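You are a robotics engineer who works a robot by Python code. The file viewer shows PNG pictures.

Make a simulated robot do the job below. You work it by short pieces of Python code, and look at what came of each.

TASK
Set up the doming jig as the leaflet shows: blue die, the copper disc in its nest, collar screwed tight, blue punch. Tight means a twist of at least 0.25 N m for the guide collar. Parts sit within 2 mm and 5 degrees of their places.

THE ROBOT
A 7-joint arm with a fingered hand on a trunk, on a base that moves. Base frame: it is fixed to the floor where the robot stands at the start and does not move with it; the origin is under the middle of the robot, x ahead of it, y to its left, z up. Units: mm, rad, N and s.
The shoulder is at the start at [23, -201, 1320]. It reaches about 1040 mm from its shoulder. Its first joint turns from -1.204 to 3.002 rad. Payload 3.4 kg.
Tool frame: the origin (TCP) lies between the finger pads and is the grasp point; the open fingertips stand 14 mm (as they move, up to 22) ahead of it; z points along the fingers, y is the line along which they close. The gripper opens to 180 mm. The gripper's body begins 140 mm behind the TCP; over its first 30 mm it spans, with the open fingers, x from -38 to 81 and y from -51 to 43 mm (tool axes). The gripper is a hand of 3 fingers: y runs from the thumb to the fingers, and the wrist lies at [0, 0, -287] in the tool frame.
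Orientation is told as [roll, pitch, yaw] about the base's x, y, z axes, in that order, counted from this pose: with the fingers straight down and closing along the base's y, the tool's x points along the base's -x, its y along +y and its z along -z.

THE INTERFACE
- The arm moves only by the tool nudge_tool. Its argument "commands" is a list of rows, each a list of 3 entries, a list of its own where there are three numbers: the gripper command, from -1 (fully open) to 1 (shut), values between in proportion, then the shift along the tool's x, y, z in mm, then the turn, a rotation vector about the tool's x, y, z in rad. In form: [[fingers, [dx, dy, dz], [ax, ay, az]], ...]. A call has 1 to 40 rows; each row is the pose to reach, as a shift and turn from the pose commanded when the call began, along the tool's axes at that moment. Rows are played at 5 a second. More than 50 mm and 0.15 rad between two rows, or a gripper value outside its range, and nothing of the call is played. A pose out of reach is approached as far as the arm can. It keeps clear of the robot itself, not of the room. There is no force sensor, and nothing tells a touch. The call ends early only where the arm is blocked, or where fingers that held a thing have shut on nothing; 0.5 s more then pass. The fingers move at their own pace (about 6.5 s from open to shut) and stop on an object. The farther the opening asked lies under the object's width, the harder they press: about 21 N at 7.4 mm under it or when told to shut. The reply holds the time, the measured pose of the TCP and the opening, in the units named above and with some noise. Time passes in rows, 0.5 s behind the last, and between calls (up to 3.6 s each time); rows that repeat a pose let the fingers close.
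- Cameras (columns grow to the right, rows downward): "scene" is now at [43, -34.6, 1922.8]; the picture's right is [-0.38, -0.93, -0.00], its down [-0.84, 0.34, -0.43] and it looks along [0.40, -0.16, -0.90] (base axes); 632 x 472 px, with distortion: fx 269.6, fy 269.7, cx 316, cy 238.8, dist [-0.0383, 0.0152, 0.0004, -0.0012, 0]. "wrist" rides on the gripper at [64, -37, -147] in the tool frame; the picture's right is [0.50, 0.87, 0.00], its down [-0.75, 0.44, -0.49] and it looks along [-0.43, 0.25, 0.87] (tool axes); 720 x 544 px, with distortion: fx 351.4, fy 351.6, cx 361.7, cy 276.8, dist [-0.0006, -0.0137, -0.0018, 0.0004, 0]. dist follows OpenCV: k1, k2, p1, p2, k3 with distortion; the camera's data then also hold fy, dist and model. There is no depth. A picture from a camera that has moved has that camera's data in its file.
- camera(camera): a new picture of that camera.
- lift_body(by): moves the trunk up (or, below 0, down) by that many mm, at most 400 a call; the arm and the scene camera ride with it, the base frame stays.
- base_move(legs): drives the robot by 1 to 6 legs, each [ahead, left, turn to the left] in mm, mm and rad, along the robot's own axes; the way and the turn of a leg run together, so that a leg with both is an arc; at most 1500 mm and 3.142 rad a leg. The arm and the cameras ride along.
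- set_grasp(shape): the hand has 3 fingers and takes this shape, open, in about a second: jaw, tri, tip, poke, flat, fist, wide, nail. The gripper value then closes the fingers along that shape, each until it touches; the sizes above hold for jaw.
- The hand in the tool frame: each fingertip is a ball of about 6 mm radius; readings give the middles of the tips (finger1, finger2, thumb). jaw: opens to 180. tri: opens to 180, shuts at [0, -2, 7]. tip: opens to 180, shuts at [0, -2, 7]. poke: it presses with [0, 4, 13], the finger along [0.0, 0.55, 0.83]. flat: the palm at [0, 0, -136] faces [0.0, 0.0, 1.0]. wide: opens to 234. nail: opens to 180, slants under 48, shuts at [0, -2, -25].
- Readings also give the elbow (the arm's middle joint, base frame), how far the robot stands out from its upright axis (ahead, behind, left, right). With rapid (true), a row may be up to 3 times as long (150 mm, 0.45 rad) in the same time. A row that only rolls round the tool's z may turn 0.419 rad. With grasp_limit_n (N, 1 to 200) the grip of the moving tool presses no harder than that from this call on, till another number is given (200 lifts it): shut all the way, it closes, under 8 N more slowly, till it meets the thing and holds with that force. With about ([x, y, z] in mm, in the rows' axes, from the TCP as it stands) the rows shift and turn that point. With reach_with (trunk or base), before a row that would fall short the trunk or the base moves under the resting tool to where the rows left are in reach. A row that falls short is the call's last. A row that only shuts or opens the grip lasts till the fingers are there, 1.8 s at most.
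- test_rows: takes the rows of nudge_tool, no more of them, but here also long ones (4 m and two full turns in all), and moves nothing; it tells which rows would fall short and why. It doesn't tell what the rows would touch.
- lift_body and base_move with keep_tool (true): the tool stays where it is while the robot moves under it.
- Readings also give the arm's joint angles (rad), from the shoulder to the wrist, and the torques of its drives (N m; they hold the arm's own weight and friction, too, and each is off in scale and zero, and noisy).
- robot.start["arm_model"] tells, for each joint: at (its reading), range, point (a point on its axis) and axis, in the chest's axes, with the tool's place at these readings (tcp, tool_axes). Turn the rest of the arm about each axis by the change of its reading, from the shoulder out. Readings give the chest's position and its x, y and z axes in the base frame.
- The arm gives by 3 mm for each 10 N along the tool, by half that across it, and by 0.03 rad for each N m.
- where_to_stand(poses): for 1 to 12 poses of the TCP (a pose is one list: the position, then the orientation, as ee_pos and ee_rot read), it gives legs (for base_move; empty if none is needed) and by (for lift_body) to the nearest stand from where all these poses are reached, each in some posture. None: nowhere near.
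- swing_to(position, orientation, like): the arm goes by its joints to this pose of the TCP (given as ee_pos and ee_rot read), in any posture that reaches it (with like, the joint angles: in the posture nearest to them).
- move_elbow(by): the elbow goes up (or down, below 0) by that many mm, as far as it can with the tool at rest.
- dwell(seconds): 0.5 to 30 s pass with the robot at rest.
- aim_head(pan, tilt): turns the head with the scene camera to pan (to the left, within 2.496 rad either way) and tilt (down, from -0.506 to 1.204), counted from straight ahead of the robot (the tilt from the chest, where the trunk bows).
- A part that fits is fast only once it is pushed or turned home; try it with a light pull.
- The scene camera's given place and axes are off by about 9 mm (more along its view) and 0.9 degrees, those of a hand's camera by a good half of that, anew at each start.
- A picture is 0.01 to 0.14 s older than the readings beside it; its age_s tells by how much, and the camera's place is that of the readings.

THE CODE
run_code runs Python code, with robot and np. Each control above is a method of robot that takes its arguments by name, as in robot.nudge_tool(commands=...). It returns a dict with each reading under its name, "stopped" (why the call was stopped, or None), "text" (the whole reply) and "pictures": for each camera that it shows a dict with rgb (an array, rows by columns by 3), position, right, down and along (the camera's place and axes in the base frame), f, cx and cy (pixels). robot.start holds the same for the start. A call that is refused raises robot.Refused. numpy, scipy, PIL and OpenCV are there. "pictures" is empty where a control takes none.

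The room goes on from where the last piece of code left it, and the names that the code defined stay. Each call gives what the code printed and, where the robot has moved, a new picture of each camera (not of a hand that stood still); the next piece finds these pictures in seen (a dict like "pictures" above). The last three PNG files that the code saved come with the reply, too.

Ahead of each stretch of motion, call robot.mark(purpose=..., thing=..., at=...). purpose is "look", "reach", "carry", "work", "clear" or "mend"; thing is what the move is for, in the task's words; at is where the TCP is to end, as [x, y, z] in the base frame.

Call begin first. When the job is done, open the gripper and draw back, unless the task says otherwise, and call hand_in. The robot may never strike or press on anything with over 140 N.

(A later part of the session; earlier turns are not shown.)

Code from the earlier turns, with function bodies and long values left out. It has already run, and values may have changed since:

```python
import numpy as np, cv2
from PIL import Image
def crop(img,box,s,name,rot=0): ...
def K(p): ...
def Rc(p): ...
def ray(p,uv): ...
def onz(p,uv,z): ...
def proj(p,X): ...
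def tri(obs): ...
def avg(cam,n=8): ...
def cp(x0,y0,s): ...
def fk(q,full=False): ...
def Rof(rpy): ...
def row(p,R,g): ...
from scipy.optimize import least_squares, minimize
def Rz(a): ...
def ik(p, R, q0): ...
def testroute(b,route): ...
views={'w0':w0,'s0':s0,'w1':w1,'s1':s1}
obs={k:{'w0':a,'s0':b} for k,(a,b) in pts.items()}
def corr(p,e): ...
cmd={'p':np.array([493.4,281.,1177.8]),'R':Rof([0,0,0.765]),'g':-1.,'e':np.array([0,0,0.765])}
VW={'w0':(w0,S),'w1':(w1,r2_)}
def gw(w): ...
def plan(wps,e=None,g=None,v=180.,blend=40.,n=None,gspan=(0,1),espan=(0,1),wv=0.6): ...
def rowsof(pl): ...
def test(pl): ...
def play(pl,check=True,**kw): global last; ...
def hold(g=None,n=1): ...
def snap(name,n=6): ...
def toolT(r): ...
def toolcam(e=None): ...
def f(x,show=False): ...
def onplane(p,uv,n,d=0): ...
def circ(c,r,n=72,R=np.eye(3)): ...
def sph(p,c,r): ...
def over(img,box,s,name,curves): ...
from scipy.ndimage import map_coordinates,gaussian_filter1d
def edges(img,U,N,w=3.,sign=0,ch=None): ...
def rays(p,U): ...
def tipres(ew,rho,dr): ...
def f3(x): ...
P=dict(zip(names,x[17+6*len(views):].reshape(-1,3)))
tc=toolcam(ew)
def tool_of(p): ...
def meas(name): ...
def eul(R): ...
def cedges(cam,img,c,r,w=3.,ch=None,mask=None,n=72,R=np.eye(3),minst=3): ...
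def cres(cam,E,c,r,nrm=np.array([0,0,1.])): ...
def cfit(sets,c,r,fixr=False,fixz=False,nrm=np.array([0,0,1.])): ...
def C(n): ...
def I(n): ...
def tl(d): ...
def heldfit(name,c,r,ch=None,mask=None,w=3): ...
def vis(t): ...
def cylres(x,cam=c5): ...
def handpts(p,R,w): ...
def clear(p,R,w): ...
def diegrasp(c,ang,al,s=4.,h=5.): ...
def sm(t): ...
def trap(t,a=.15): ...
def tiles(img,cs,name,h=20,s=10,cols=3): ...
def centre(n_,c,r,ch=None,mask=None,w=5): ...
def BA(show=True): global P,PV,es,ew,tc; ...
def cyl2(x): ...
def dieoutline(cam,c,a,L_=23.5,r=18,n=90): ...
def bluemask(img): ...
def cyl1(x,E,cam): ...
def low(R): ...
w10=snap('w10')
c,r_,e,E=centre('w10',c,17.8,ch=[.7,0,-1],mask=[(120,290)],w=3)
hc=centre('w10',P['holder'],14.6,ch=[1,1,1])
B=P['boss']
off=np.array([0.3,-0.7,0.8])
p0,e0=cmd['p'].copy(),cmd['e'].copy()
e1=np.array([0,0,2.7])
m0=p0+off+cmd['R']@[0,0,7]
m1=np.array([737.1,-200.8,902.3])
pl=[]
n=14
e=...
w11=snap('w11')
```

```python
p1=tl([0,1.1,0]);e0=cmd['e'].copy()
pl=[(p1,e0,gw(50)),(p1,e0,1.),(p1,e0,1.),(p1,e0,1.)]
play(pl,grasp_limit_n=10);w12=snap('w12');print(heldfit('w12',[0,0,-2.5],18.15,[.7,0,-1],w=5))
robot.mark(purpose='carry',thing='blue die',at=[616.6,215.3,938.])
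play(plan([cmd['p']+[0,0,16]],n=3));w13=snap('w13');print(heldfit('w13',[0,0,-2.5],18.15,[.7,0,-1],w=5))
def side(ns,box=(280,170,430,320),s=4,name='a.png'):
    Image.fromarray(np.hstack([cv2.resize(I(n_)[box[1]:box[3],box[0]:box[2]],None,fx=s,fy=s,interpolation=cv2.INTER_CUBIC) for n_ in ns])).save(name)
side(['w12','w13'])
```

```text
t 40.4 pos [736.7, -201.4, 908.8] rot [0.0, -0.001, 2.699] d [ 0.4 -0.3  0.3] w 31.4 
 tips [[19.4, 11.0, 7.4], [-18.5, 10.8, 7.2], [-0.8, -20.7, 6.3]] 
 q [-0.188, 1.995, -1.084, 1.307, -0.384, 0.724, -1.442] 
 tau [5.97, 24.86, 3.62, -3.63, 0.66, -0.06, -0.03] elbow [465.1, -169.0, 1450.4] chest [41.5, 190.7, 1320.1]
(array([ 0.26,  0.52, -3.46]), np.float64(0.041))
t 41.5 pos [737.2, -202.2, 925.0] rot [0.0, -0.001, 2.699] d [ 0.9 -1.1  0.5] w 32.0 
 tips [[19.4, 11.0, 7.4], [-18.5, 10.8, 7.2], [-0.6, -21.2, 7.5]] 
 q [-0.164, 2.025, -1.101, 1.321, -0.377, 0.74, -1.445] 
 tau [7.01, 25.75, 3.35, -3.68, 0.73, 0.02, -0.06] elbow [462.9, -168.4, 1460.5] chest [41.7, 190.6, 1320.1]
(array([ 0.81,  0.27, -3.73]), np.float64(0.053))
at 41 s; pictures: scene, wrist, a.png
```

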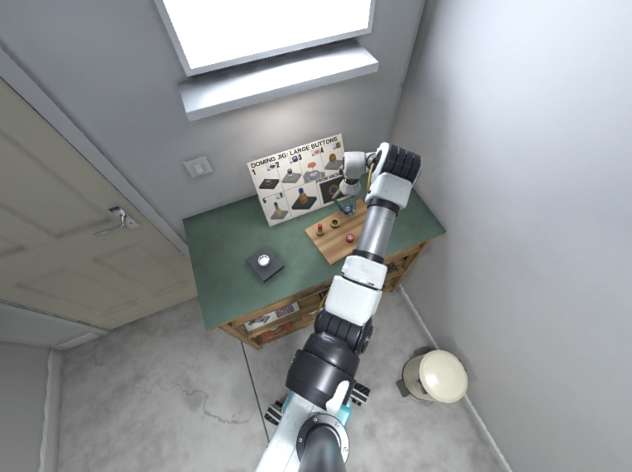

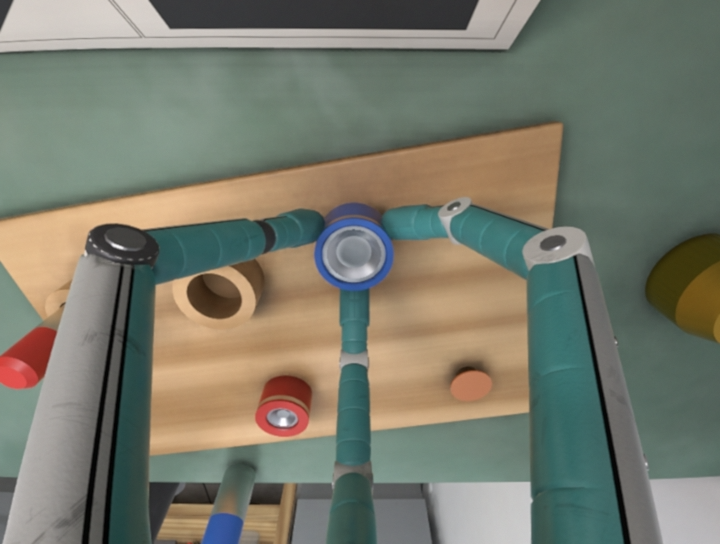

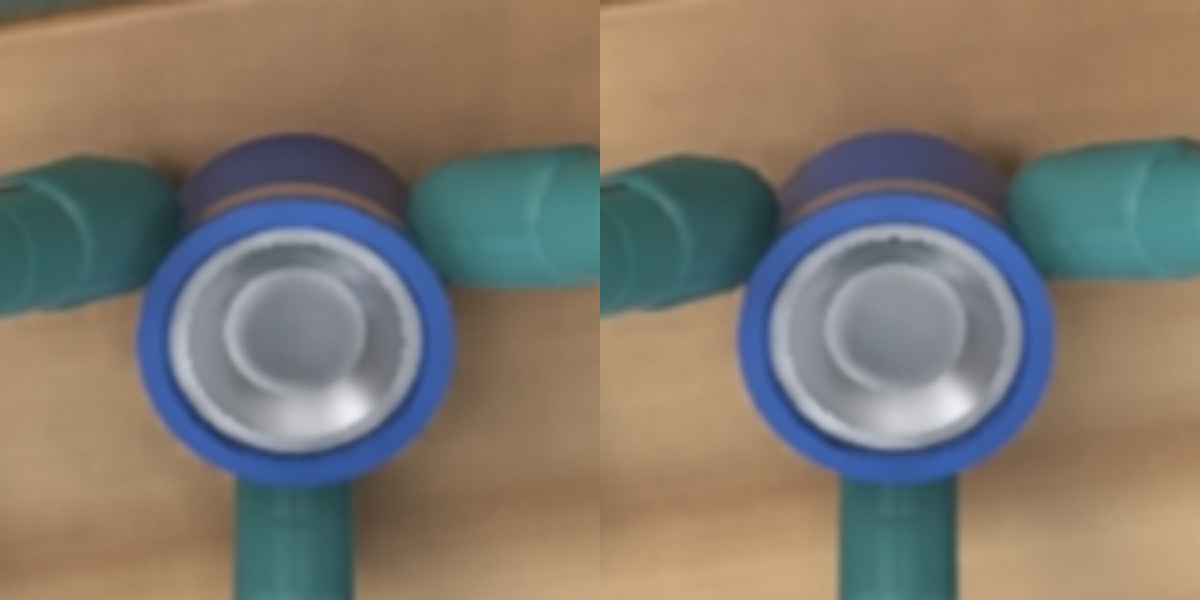

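```python
J=P['boss'].copy()
pl=plan([np.array([740,-150,968])-off,np.array([738,20,968])-off,np.array([J[0]+22,J[1]-42,964])-off],v=170,blend=70)
print([min(clear(p+off,Rof(e),32).values(),default=99) for p,e,g in pl])
play(pl);w14=snap('w14');print(heldfit('w14',[0,0,-2.5],18.15,[.7,0,-1],w=5))
crop(w14['rgb'],(170,120,430,340),4.5,'a.png')
```

```text
[25.2, 99, 99, 99, 99, 24.6, 16.3, 99, 99, 99, 99, 99, 99, 99, 99, 99]
t 45.1 pos [640.9, 173.7, 961.4] rot [0.0, 0.001, 2.699] d [ 2.6 -0.3 -1.8] w 32.0 
 tips [[19.4, 11.0, 7.4], [-18.5, 10.8, 7.2], [0.1, -20.9, 6.1]] 
 q [-0.583, 2.407, -0.29, 1.843, -0.754, 0.585, -0.396] 
 tau [16.05, 11.88, 4.85, -1.79, 0.47, 0.0, -0.03] elbow [500.7, 1.8, 1536.7] chest [40.7, 194.9, 1320.8]
(array([ 0.65,  0.41, -3.86]), np.float64(0.05))
at 45 s; pictures: scene, wrist, a.png
```

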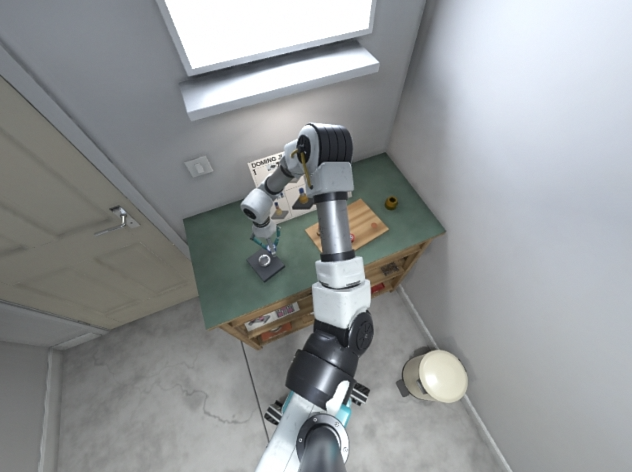

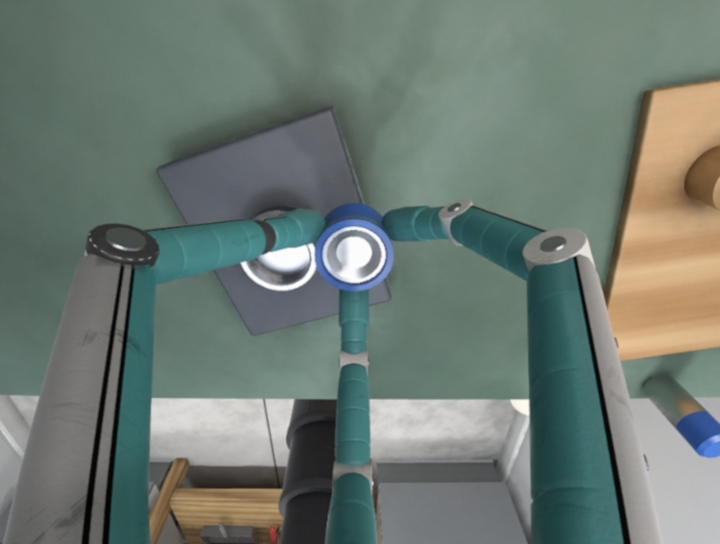

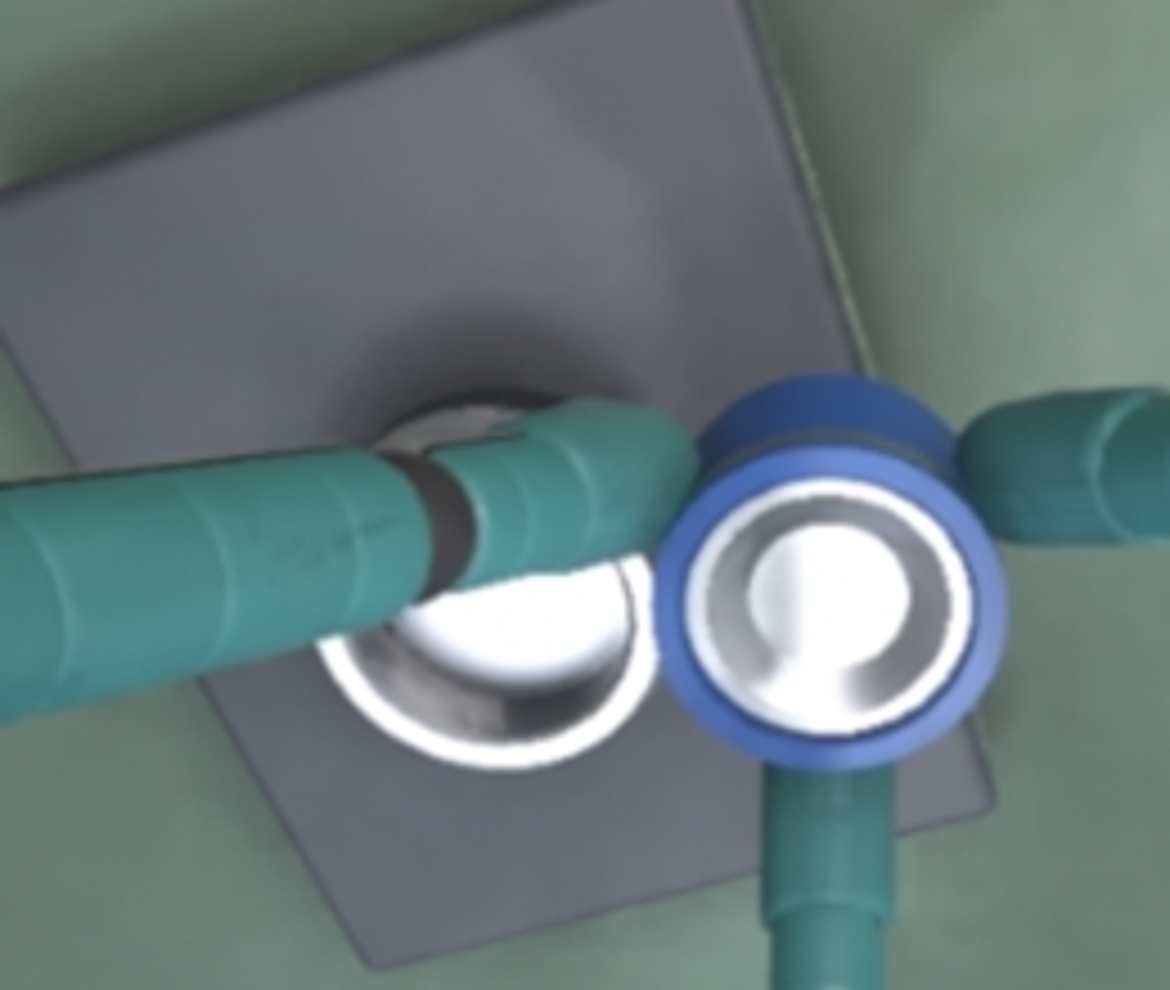

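```python
ft=tiles(w14['rgb'],[(158,171),(331,109),(389,298),(253,334),(645,93),(708,446)],'a.png',h=16,s=12)
for r0,ch in ((23.3,[-1,-1,-1]),(19,[1,1,1])):
    c,r_,e,E=centre('w14',J,r0,ch=ch,mask=[(25,150)] if r0>20 else [(5,150)],w=3);print('w14',c.round(2),round(r_,2),round(e,3))
    c1_,r_,e,E=centre('w1',J,r0,ch=ch,mask=None if r0>20 else [(80,250)],w=2);print('w1',c1_.round(2),round(r_,2),round(e,3))
c14=C('w14')
over(I('w14'),(225,190,345,305),9,'b.png',[proj(c14,circ(c,23.3)),proj(c14,circ(c,19)),proj(c14,circ(c-[0,0,12],18.5)),proj(c14,circ(c-[0,0,22],23.3))])
print(meas('w14')[0],eul(meas('w14')[1]),cmd['p'])
```

```text
w14 [614.23 216.04 923.17] 22.87 0.058
w1 [616.67 216.12 923.17] 23.14 0.095
w14 [614.71 216.05 923.17] 19.54 0.058
w1 [616.22 216.27 923.17] 19.31 0.155
[638.79291643 173.0733022  962.43580594] [ 0.00106373 -0.00174691  2.69660983] [638.32477293 174.03350773 963.2       ]
at 45 s; pictures: a.png, b.png
```

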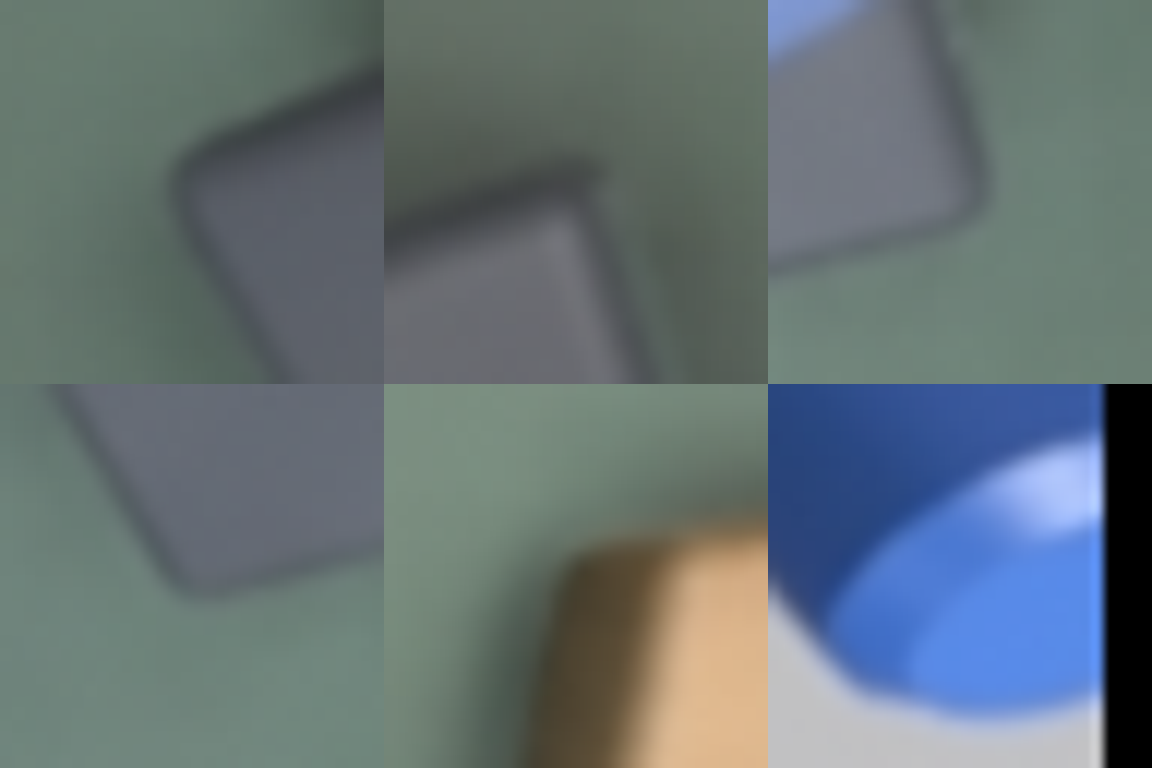

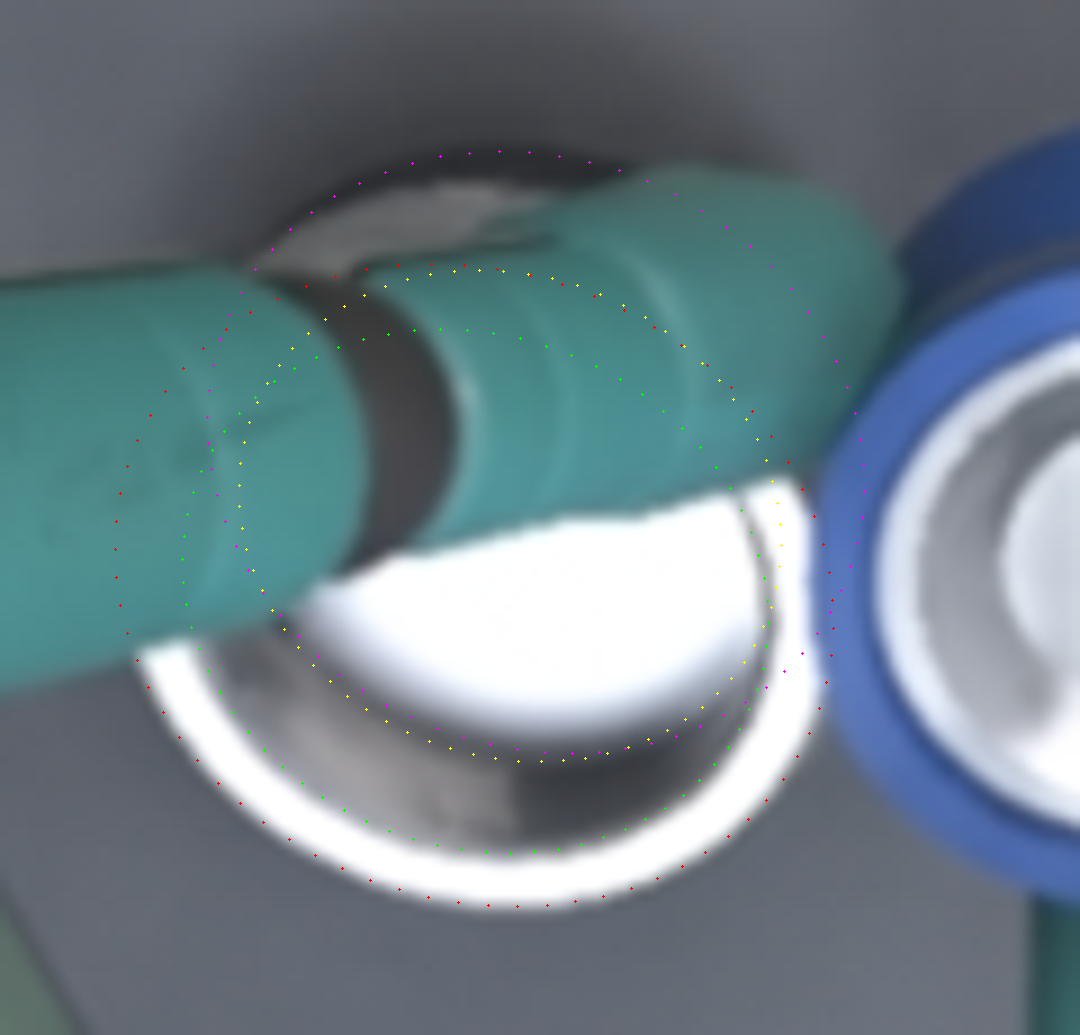

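```python
views['w14']=w14
obs['p2']['w14']=ft(168,178);obs['p3']['w14']=ft(583,183);obs['p4']['w14']=ft(992,218);obs['p1']['w14']=ft(182,604)
obs['boss']['w14']=proj(c14,[614.5,216.05,923.17])[0];obs['boss']['w1']=proj(C('w1'),[616.5,216.15,923.17])[0]
obs['b2']['w14']=ft(668,532)
for n_ in ('w10','w11','w13'):
    views[n_]=VW[n_][0];c,r_,e,E=centre(n_,P['holder'],14.6,ch=[1,1,1]);obs['holder'][n_]=proj(C(n_),c)[0];print(n_,'holder',c.round(1),round(r_,2),round(e,2))
for n_ in ('w6','w7','w11','w13'):
    views[n_]=VW[n_][0];c,r_,e,E=centre(n_,P['disc'],13.5,ch=[-.7,1,-.6],w=3);print(n_,'disc',c.round(1),round(r_,2),round(e,2))
    obs['disc'][n_]=proj(C(n_),c)[0]
c,r_,e,E=centre('w7',P['holder'],14.6,ch=[1,1,1]);obs['holder']['w7']=proj(C('w7'),c)[0]
BA()
def pvtool(n_):
    q=PV[n_];R=Rc(q)@Rc(tc).T;return q['position']-R@tc['position'],R
t,R=pvtool('w14');print(t,R.T@(P['boss']-t))
c,e=heldfit('w14',[0,0,-2.5],18.15,[.7,0,-1],w=5);print(c)
over(I('w14'),(305,195,405,300),9,'a.png',[proj(tc,circ(c,18.1)),proj(tc,circ(c+[0,0,23.5],18)),proj(tc,circ(c+[0,0,2.5],14.5))])
c2,e=heldfit('w11',[0,0,-2.5],18.15,[.7,0,-1],w=5);print(c2)
over(I('w11'),(305,195,405,300),9,'b.png',[proj(tc,circ(c2,18.1)),proj(tc,circ(c2+[0,0,23.5],18)),proj(tc,circ(c2+[0,0,2.5],14.5))])
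over(I('w11'),(445,370,515,430),12,'c.png',[proj(PV['w11'],circ(P['disc'],13.5))])
```

```text
w10 holder [ 698.4 -128.3  910.4] 14.52 0.06
w11 holder [ 699.1 -130.6  910.4] 14.64 0.0
w13 holder [ 698.5 -129.9  910.4] 14.59 0.01
w6 disc [ 631.6 -291.1  899. ] 14.17 0.36
w7 disc [ 631.5 -291.9  899. ] 14.16 0.38
w11 disc [ 631.1 -292.7  899. ] 14.37 0.2
w13 disc [ 630.3 -291.8  899. ] 14.34 0.15
[ 7.3929  1.3444  2.6019  2.6771  0.5793  0.0039  0.0116  0.0016 -1.8143 -1.7003 -1.1485 -0.0003 -0.0121  0.0105  1.2242 -0.8277  0.0009] rms 0.6530996735734453
w0 [-0.1 -0.   1.5] [ 0.0014 -0.0004  0.    ]
s0 [0.1 0.1 0. ] [ 0.0004 -0.0004  0.0001]
w1 [ 0.1 -0.2 -0. ] [-0.0007  0.0001 -0.0004]
s1 [-0.1 -0.  -0. ] [-0.0002  0.0003 -0.0002]
w2 [ 0.4  0.5 -0. ] [ 0.0011  0.0002 -0.0013]
w3 [ 0.3 -0.1 -0.2] [-0.0004  0.0001  0.0017]
w4 [-0.2 -0.7 -0.1] [-0.     -0.      0.0001]
w5 [0.3 0.1 0.3] [-0.0004 -0.0013 -0.0003]
w6 [-0.5 -0.4  0.1] [-0.0002 -0.0004 -0.0003]
w14 [-0.1 -0.1 -0.4] [ 0.     -0.0002  0.0022]
w10 [ 0.1 -0.2 -0.5] [-0.0002 -0.0001 -0.    ]
w11 [-0.4  1.   0. ] [ 0.0003 -0.0001 -0.0002]
w13 [0.3 0.3 0.1] [ 0.0003 -0.0001  0.0005]
w7 [-0.2  0.1  0. ] [-0.0002  0.0001 -0.0007]
{'bluedie': [737.2, -111.6, 912.4], 'holder': [698.7, -129.4, 910.5], 'reddie': [603.5, -163.6, 912.8], 'bluepunch': [490.5, -117.6, 948.8], 'redpunch': [678.8, -51.9, 957.1], 'disc': [630.9, -291.5, 899.3], 'b1': [516.9, -41.3, 888.2], 'b2': [719.9, 9.8, 888.2], 'b3': [595.4, -351.2, 888.2], 'b4': [797.4, -299.8, 888.2], 'boss': [615.7, 215.5, 925.3], 'p1': [536.3, 241.1, 902.2], 'p2': [654.4, 288.8, 902.2], 'p3': [694.8, 189.4, 902.1], 'p4': [576.7, 141.7, 902.3], 'leaf': [825.4, -265.7, 885.1], 'collar': [715.4, -421.4, 925.3], 'leafL': [797.4, 152.4, 878.2], 'tblBL': [967.6, 532.9, 883.1]}
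[638.691975   173.02276015 961.99127299] [-38.90334575 -28.54945927  36.77057411]
[ 0.71  0.36 -4.04]
[ 0.11  1.23 -2.86]
at 45 s; pictures: a.png, b.png, c.png
```

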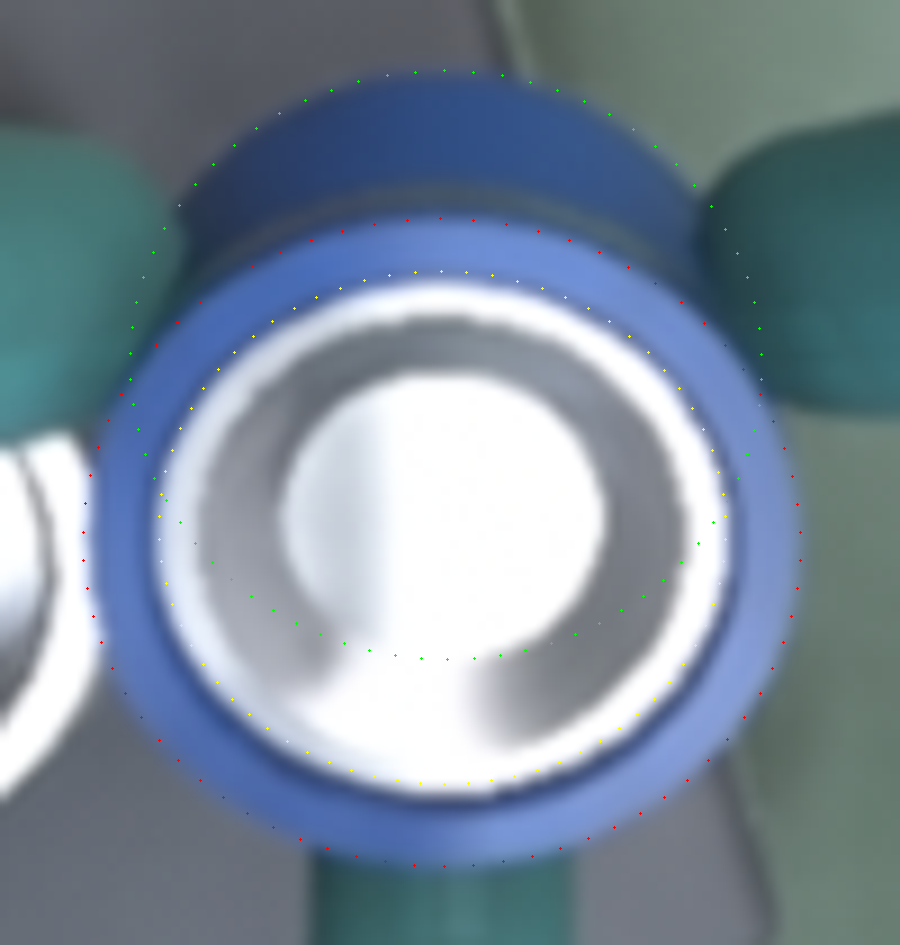

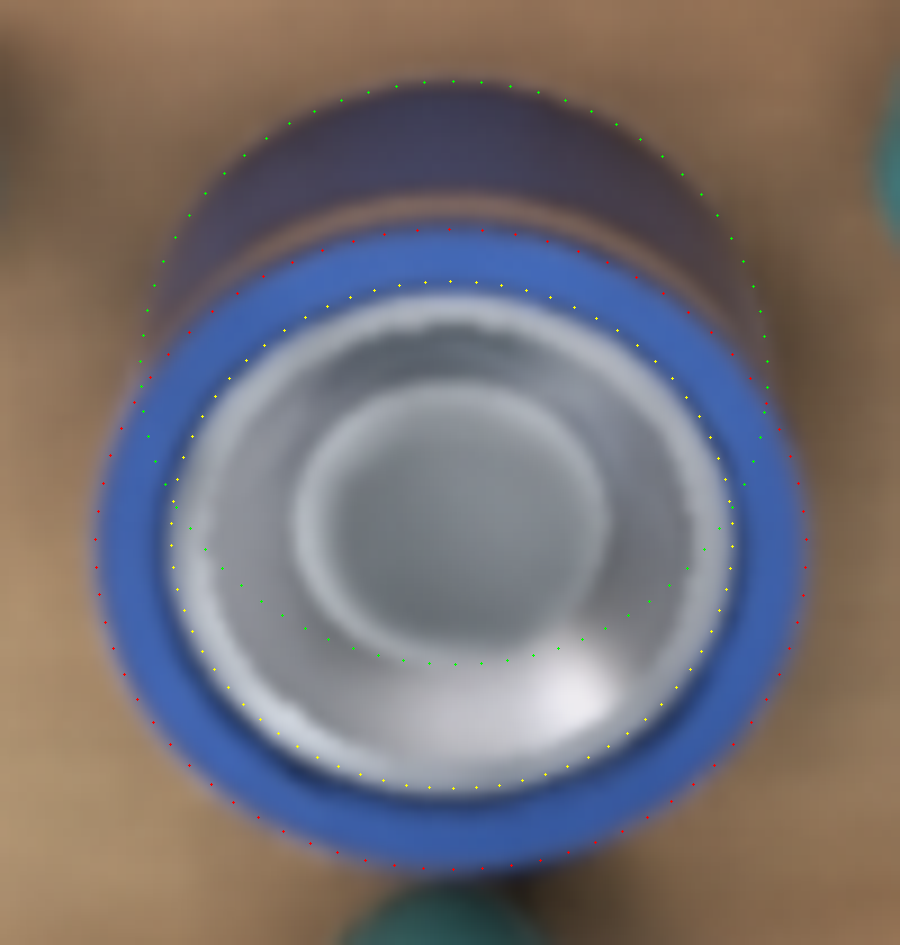

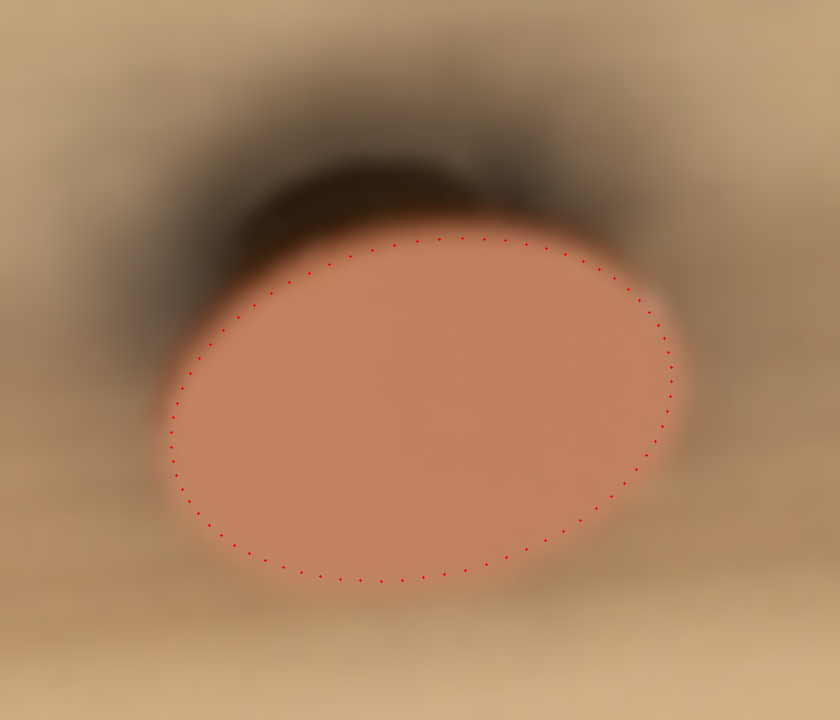

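```python
J=P['boss'].copy()
p1=tl([-39.2,-29.1,13.3])
play(plan([p1+[0,0,9],p1],n=6,blend=15));w15=snap('w15')
# plate edge model, measured in w14, used to locate the jig in any later picture
PL=np.array([P[k] for k in ('p1','p2','p3','p4')])
def plate_edges(cam,img,d=np.zeros(3),w=4):
    out=[]
    for i in range(4):
        A,B_=PL[i]+d,PL[(i+1)%4]+d;X=A+np.linspace(.04,.96,40)[:,None]*(B_-A);U=proj(cam,X)
        T=np.gradient(U,axis=0);N=np.c_[T[:,1],-T[:,0]];N/=np.linalg.norm(N,axis=1)[:,None];N*=np.sign(((U-proj(cam,PL.mean(0)+d))*N).sum(1))[:,None]
        def col(Q): return np.stack([map_coordinates(img[...,c].astype(float),[Q[:,1],Q[:,0]],order=1) for c in range(3)],1)
        ci,co=col(U-N*(w+2)),col(U+N*(w+3))
        ok=(ci[:,2]>ci[:,1]+2)&(np.abs(ci[:,0]-ci[:,1])<10)&(co[:,1]>co[:,2]+3)&(co[:,1]>co[:,0]+5)&(co[:,1]-co[:,0]<.3*co[:,1])
        E,st=edges(img,U[ok],N[ok],w,ch=[-.4,1,-.6]) if ok.any() else (np.zeros((0,2)),[])
        out.append(E)
    return out
c15=C('w15');t,R=meas('w15');print(t,eul(R))
over(I('w15'),(220,110,500,380),4,'a.png',plate_edges(c15,I('w15'))+[proj(c15,PL)])
over(I('w15'),(300,180,410,300),9,'b.png',[proj(c15,circ(J,23)),proj(c15,circ(J,19.3)),proj(c15,circ(J-[0,0,23],23))])
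```

```text
t 46.6 pos [615.6, 216.8, 949.4] rot [0.001, -0.001, 2.699] d [ 0.3 -0.3 -0.5] w 31.4 
 tips [[19.4, 11.0, 7.4], [-18.5, 10.8, 7.2], [0.1, -20.9, 6.1]] 
 q [-0.668, 2.386, -0.103, 1.848, -0.923, 0.632, -0.157] 
 tau [18.25, 10.74, 5.99, -1.86, 0.57, -0.03, -0.01] elbow [514.0, 13.1, 1516.7] chest [42.0, 194.4, 1319.4]
[616.54419973 215.83650792 950.56983522] [ 0.00286166 -0.0012348   2.69614019]
at 47 s; pictures: scene, wrist, a.png, b.png
```

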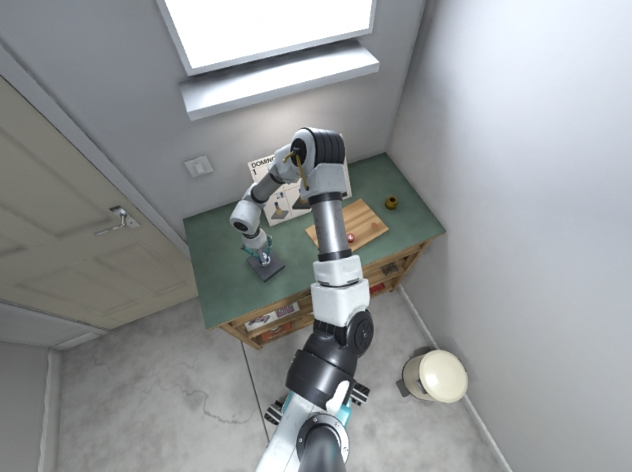

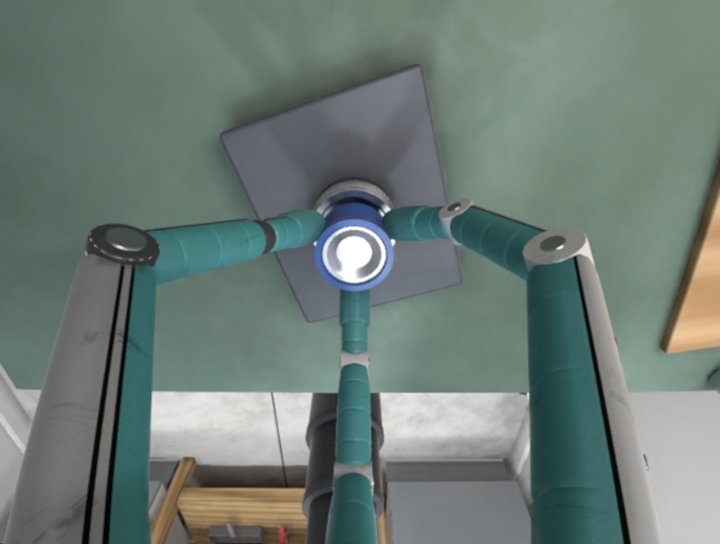

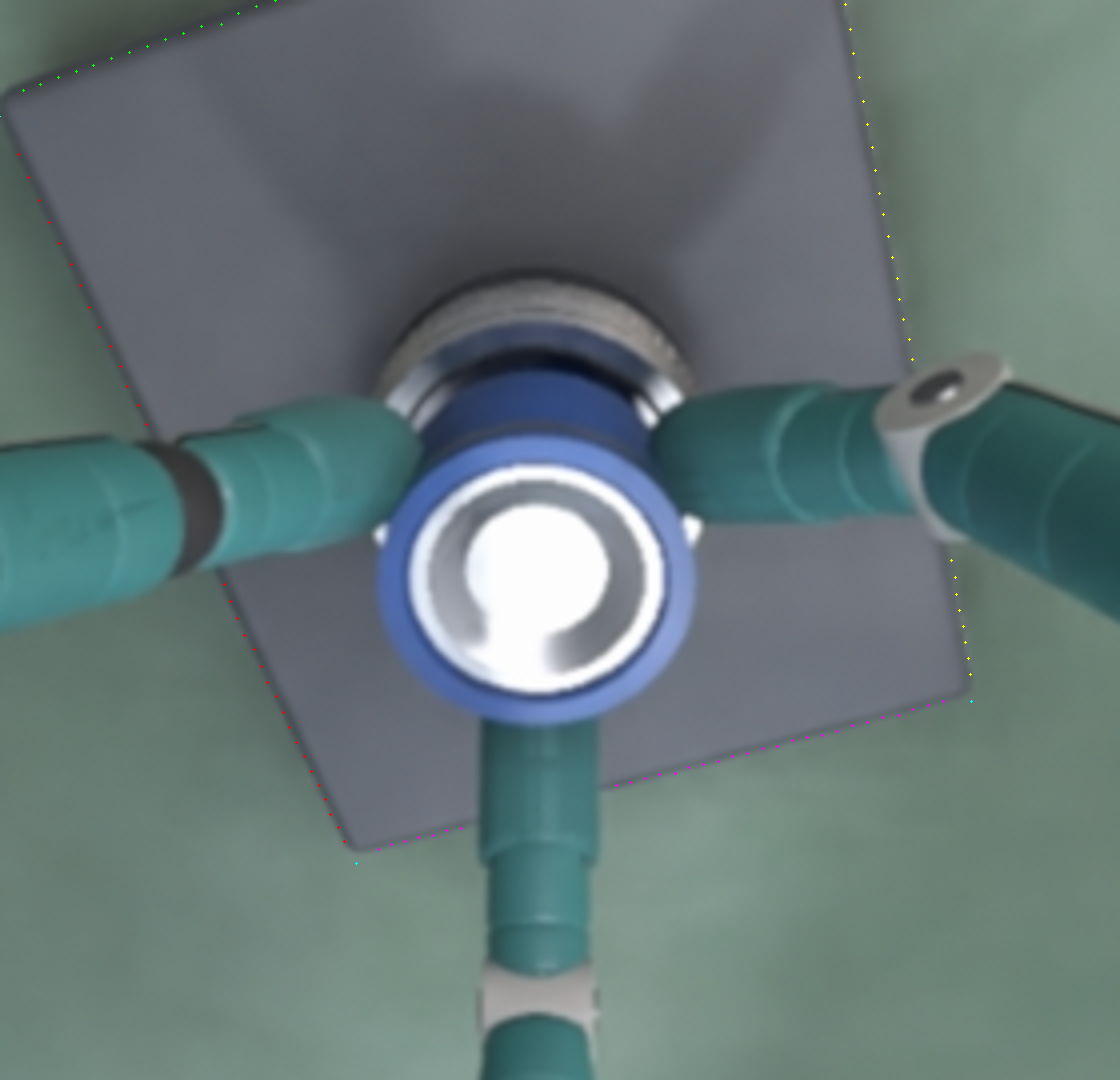

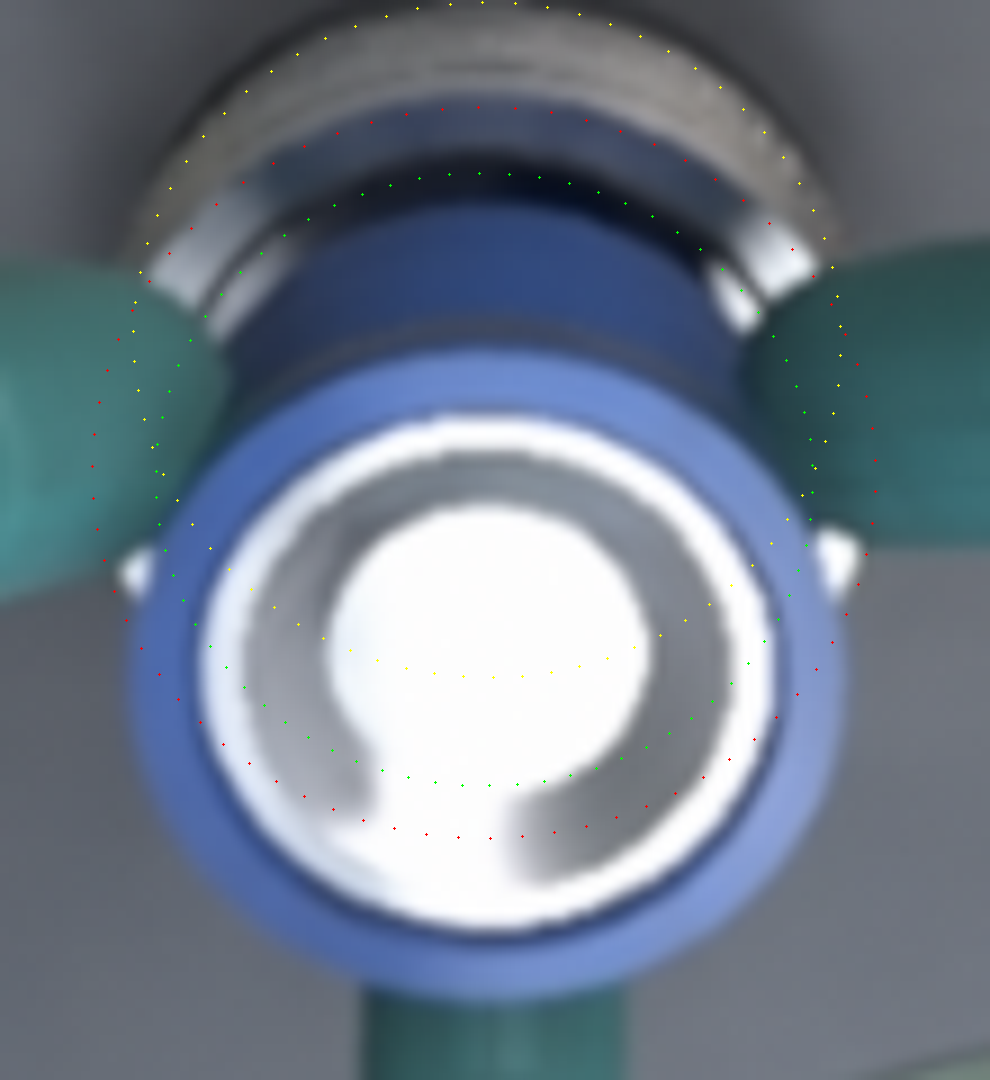

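```python
pa=np.arctan2(*((PL[1]-PL[0]+PL[2]-PL[3])[[1,0]]));PLH=np.array([(np.linalg.norm(PL[1]-PL[0])+np.linalg.norm(PL[2]-PL[3]))/4,(np.linalg.norm(PL[1]-PL[2])+np.linalg.norm(PL[0]-PL[3]))/4]);print(pa,PLH,PL.mean(0))
def platefit(n_,free=False,cam=None):
    cam=cam or C(n_);Es=plate_edges(cam,I(n_))
    def g(x):
        c=x[:3];u=np.array([np.cos(x[3]),np.sin(x[3]),0]);v=np.array([-u[1],u[0],0]);r=[]
        for E,(nn,h) in zip(Es,((v,x[5]),(u,x[4]),(-v,x[5]),(-u,x[4]))):
            if len(E)==0: continue
            d=rays(cam,E);o=cam['position'];z=c[2]-(19 if (o-c)@nn>h else 0)
            X=o+d*((z-o[2])/d[:,2])[:,None];r.append((X-c)@nn-h)
        r.append([(x[2]-PL[:,2].mean())*100] if free else (x[4:6]-PLH)*100)
        return np.concatenate(r)
    s=least_squares(g,np.r_[PL.mean(0),pa,PLH],loss='soft_l1',f_scale=.2)
    return s.x,np.median(np.abs(s.fun)),[len(E) for E in Es]
for n_ in ('w1','w14'): print(n_,platefit(n_,True,PV[n_]))
PLH=platefit('w14',True,PV['w14'])[0][4:6]
def jig_in_tool(n_,h=23.1):
    x,e,m=platefit(n_);t,R=meas(n_);return (R.T@(x[:3]+[0,0,h]-t)).round(2),x[:4].round(3),round(e,2),m
for n_ in ('w14','w15'): print(n_,jig_in_tool(n_))
print(heldfit('w15',[0,0,-2.5],18.15,[.7,0,-1],w=5))
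```

```text
0.3836193818034096 [63.67250928 53.6389215 ] [615.55517257 215.24002442 902.2017878 ]
w1 (array([615.98335156, 215.7230103 , 902.20178933,   0.38181545,  64.2381316 ,  54.53619292]), np.float64(0.18661889689840905), [40, 32, 40, 40])
w14 (array([615.44784765, 216.04780388, 902.2017888 ,   0.38439755,  64.00828599,  53.48393489]), np.float64(0.1045066113733597), [28, 40, 20, 29])
w14 (array([-39.39, -28.93,  36.72]), array([615.615, 216.139, 902.651,   0.382]), np.float64(0.12), [28, 40, 20, 30])
w15 (array([ 0.52,  0.12, 25.19]), array([616.907, 215.453, 902.276,   0.384]), np.float64(0.45), [32, 40, 30, 30])
(array([ 0.85,  0.31, -4.11]), np.float64(0.047))
at 47 s; pictures: none, as the robot has not moved
```

```python
play(plan([tl([0.1,-0.4,3]),tl([0.1,-0.4,10.2])],n=5,blend=2));w16=snap('w16')
print(jig_in_tool('w16'),heldfit('w16',[0,0,-2.5],18.15,[.7,0,-1],w=5))
side(['w15','w16'])
```

```text
t 47.9 pos [616.7, 218.0, 939.8] rot [0.001, -0.001, 2.699] d [1.1 0.6 0.1] w 31.3 
 tips [[19.4, 11.0, 7.4], [-18.5, 10.8, 7.2], [0.1, -20.9, 6.1]] 
 q [-0.707, 2.344, -0.054, 1.831, -0.991, 0.651, -0.112] 
 tau [17.48, 10.64, 6.36, -2.1, 0.38, -0.39, 0.0] elbow [523.3, 3.9, 1500.4] chest [39.7, 193.1, 1321.1]
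(array([ 1.38, -0.14, 13.39]), array([617.513, 217.453, 903.712,   0.379]), np.float64(0.3), [31, 19, 30, 31]) (array([ 0.75,  0.36, -4.21]), np.float64(0.046))
at 48 s; pictures: scene, wrist, a.png
```

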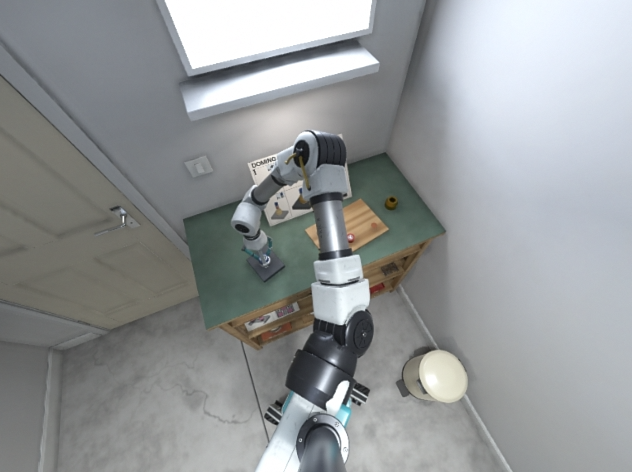

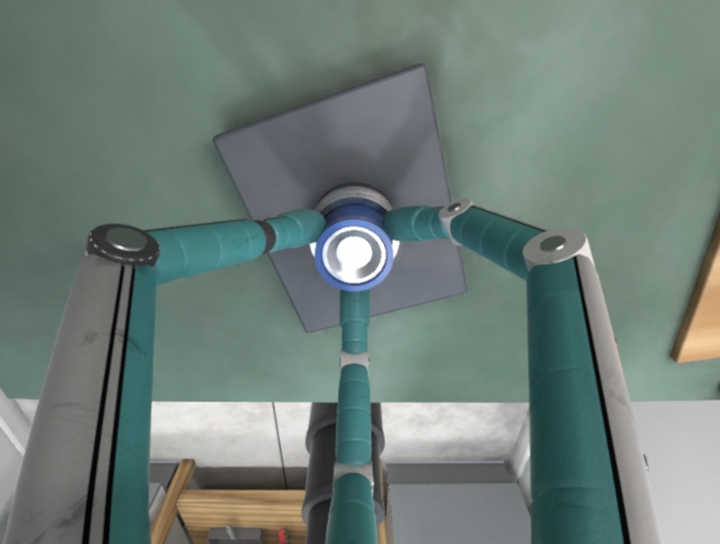

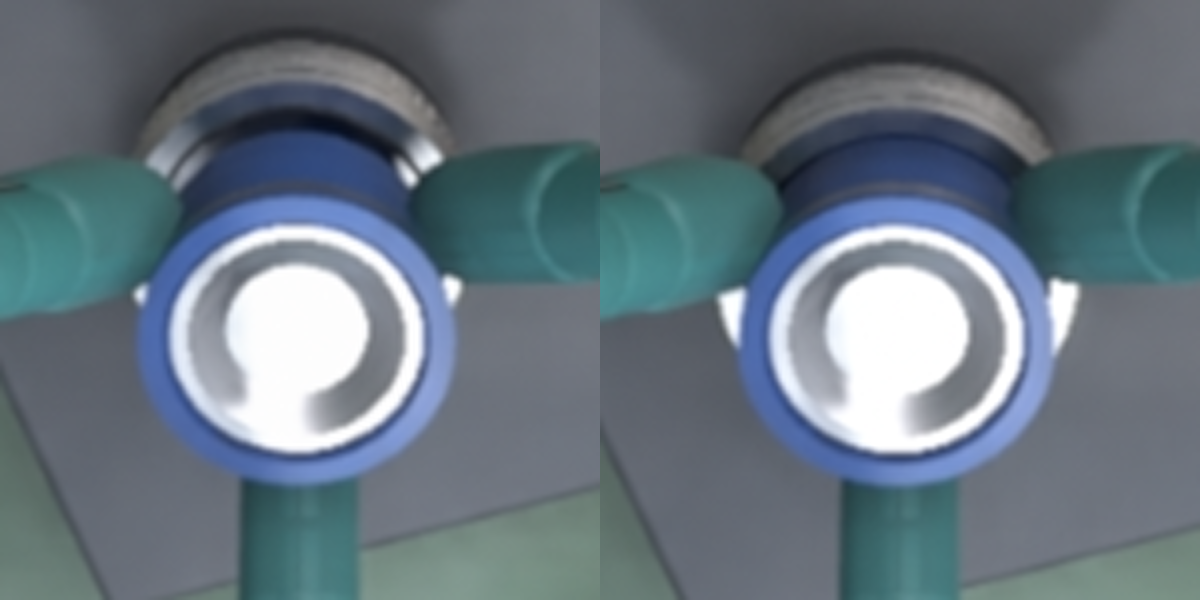

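```python
robot.mark(purpose='clear',thing='blue die',at=[616.,216.,960.])
JC=cmd['p'].copy()
pl=hold(gw(48));g_=cmd['g'];cmd['g']=gw(48);pl+=plan([cmd['p']+[0,0,20]],n=4);cmd['g']=g_
play(pl);w17=snap('w17')
print(jig_in_tool('w17'))
c,e=heldfit('w17',[1,0,24],18.15,[.7,0,-1],w=6);print(c,e)
crop(I('w17'),(300,170,410,285),9,'a.png')
```

```text
t 50.2 pos [617.3, 217.6, 959.8] rot [0.0, -0.001, 2.699] d [1.7 0.2 0.1] w 47.4 
 tips [[25.5, 14.9, 8.6], [-26.1, 14.7, 8.2], [0.1, -29.5, 6.7]] 
 q [-0.649, 2.342, -0.065, 1.843, -0.983, 0.689, -0.119] 
 tau [16.95, 10.7, 6.18, -1.35, 0.7, -0.05, -0.12] elbow [514.0, -3.7, 1514.3] chest [39.5, 193.1, 1321.1]
(array([ 0.59,  0.82, 33.74]), array([617.096, 215.202, 902.132,   0.384]), np.float64(0.45), [32, 40, 31, 31])
[ 0.47  0.66 23.69] 0.061
at 50 s; pictures: scene, wrist, a.png
```

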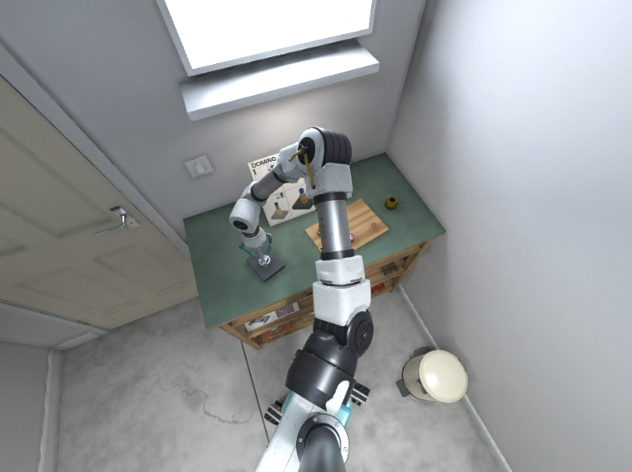

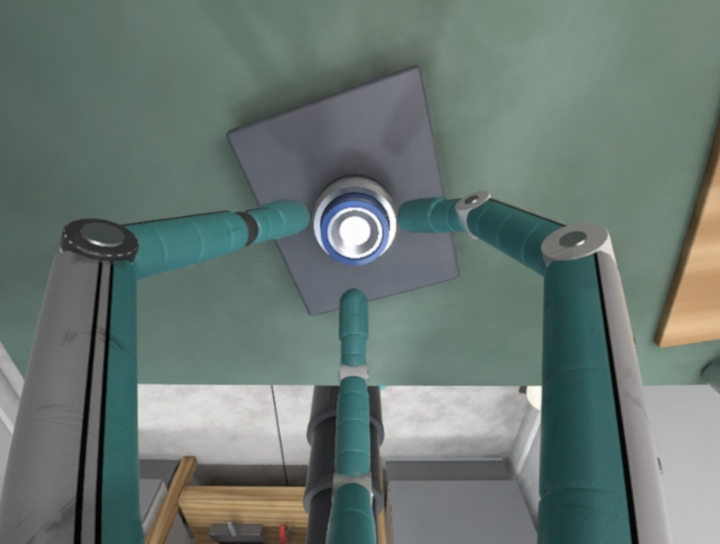

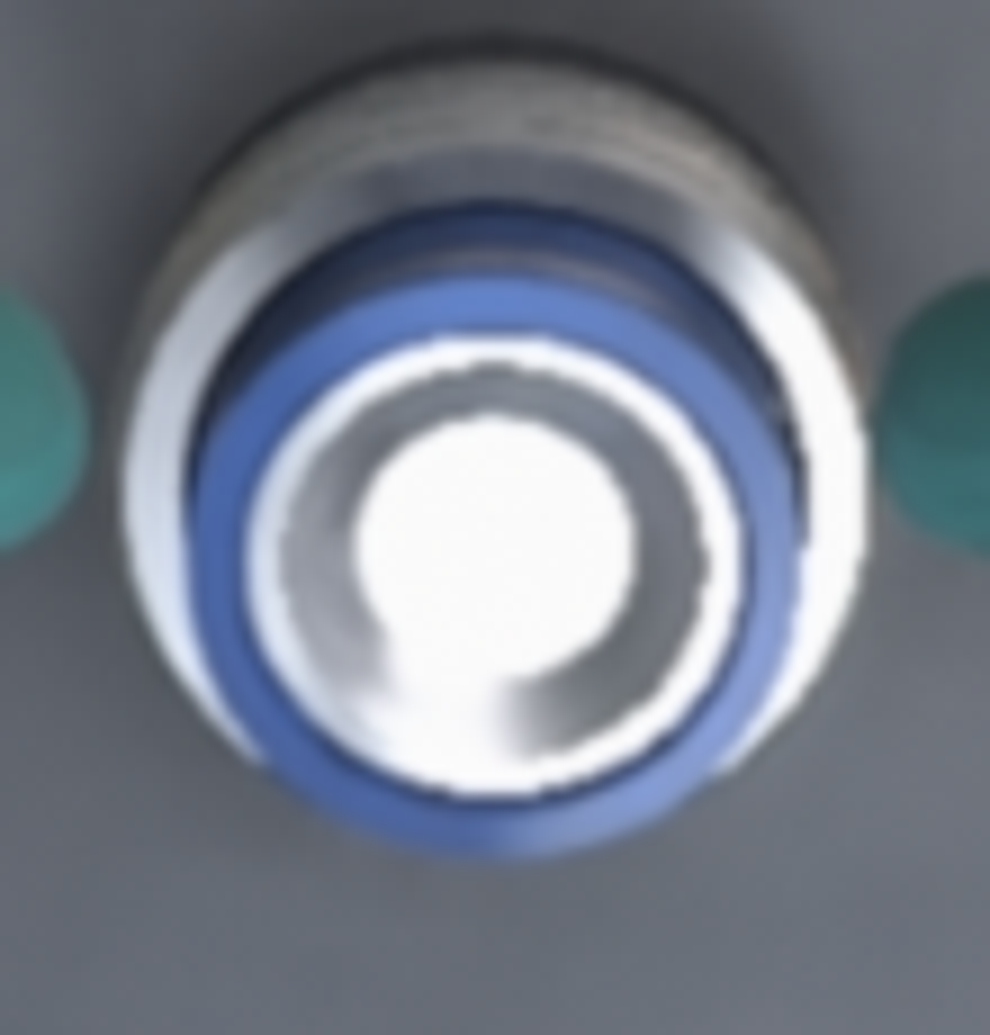

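```python
off=np.array([0.6,-0.6,0.5]);Dd=P['disc'].copy()
robot.mark(purpose='reach',thing='copper disc',at=[float(Dd[0]),float(Dd[1]),906.6])
pl=plan([np.array([618,150,978])-off,np.array([Dd[0],Dd[1],978])-off,np.array([Dd[0],Dd[1],919])-off],g=gw(40),v=190,blend=70,gspan=(.2,.5))
print([min(clear(p+off,Rof(e),48).values(),default=99) for p,e,g in pl])
play(pl);w18=snap('w18')
c,r_,e,E=centre('w18',Dd,14.1,ch=[-.7,1,-.6],w=5);t,R=meas('w18');print(c,r_,e,R.T@(c-t),t)
crop(I('w18'),(290,175,420,320),8,'a.png')
```

```text
[99, 99, 99, 99, 99, 99, 99, 29.8, 25.0, 26.4, 99, 99, 99, 99, 99, 99, 22.6, 12.8, 10.2]
t 55.1 pos [631.0, -292.0, 920.2] rot [0.0, 0.001, 2.699] d [ 0.7 -1.1  1.7] w 40.3 
 tips [[22.9, 13.8, 8.0], [-22.4, 13.5, 6.7], [-0.4, -26.3, 7.0]] 
 q [0.641, 2.087, -1.709, 1.429, -0.775, 0.771, -1.403] 
 tau [-1.81, 19.27, 6.04, -2.59, 0.57, -0.05, 0.03] elbow [357.5, -255.1, 1448.9] chest [39.2, 190.1, 1321.4]
[ 629.61883298 -291.20000109  899.27629409] 14.220545464244907 0.05300601303493124 [-0.55255265 -0.78096058 20.40302945] [ 629.80898477 -292.14772244  919.67885499]
at 55 s; pictures: scene, wrist, a.png
```

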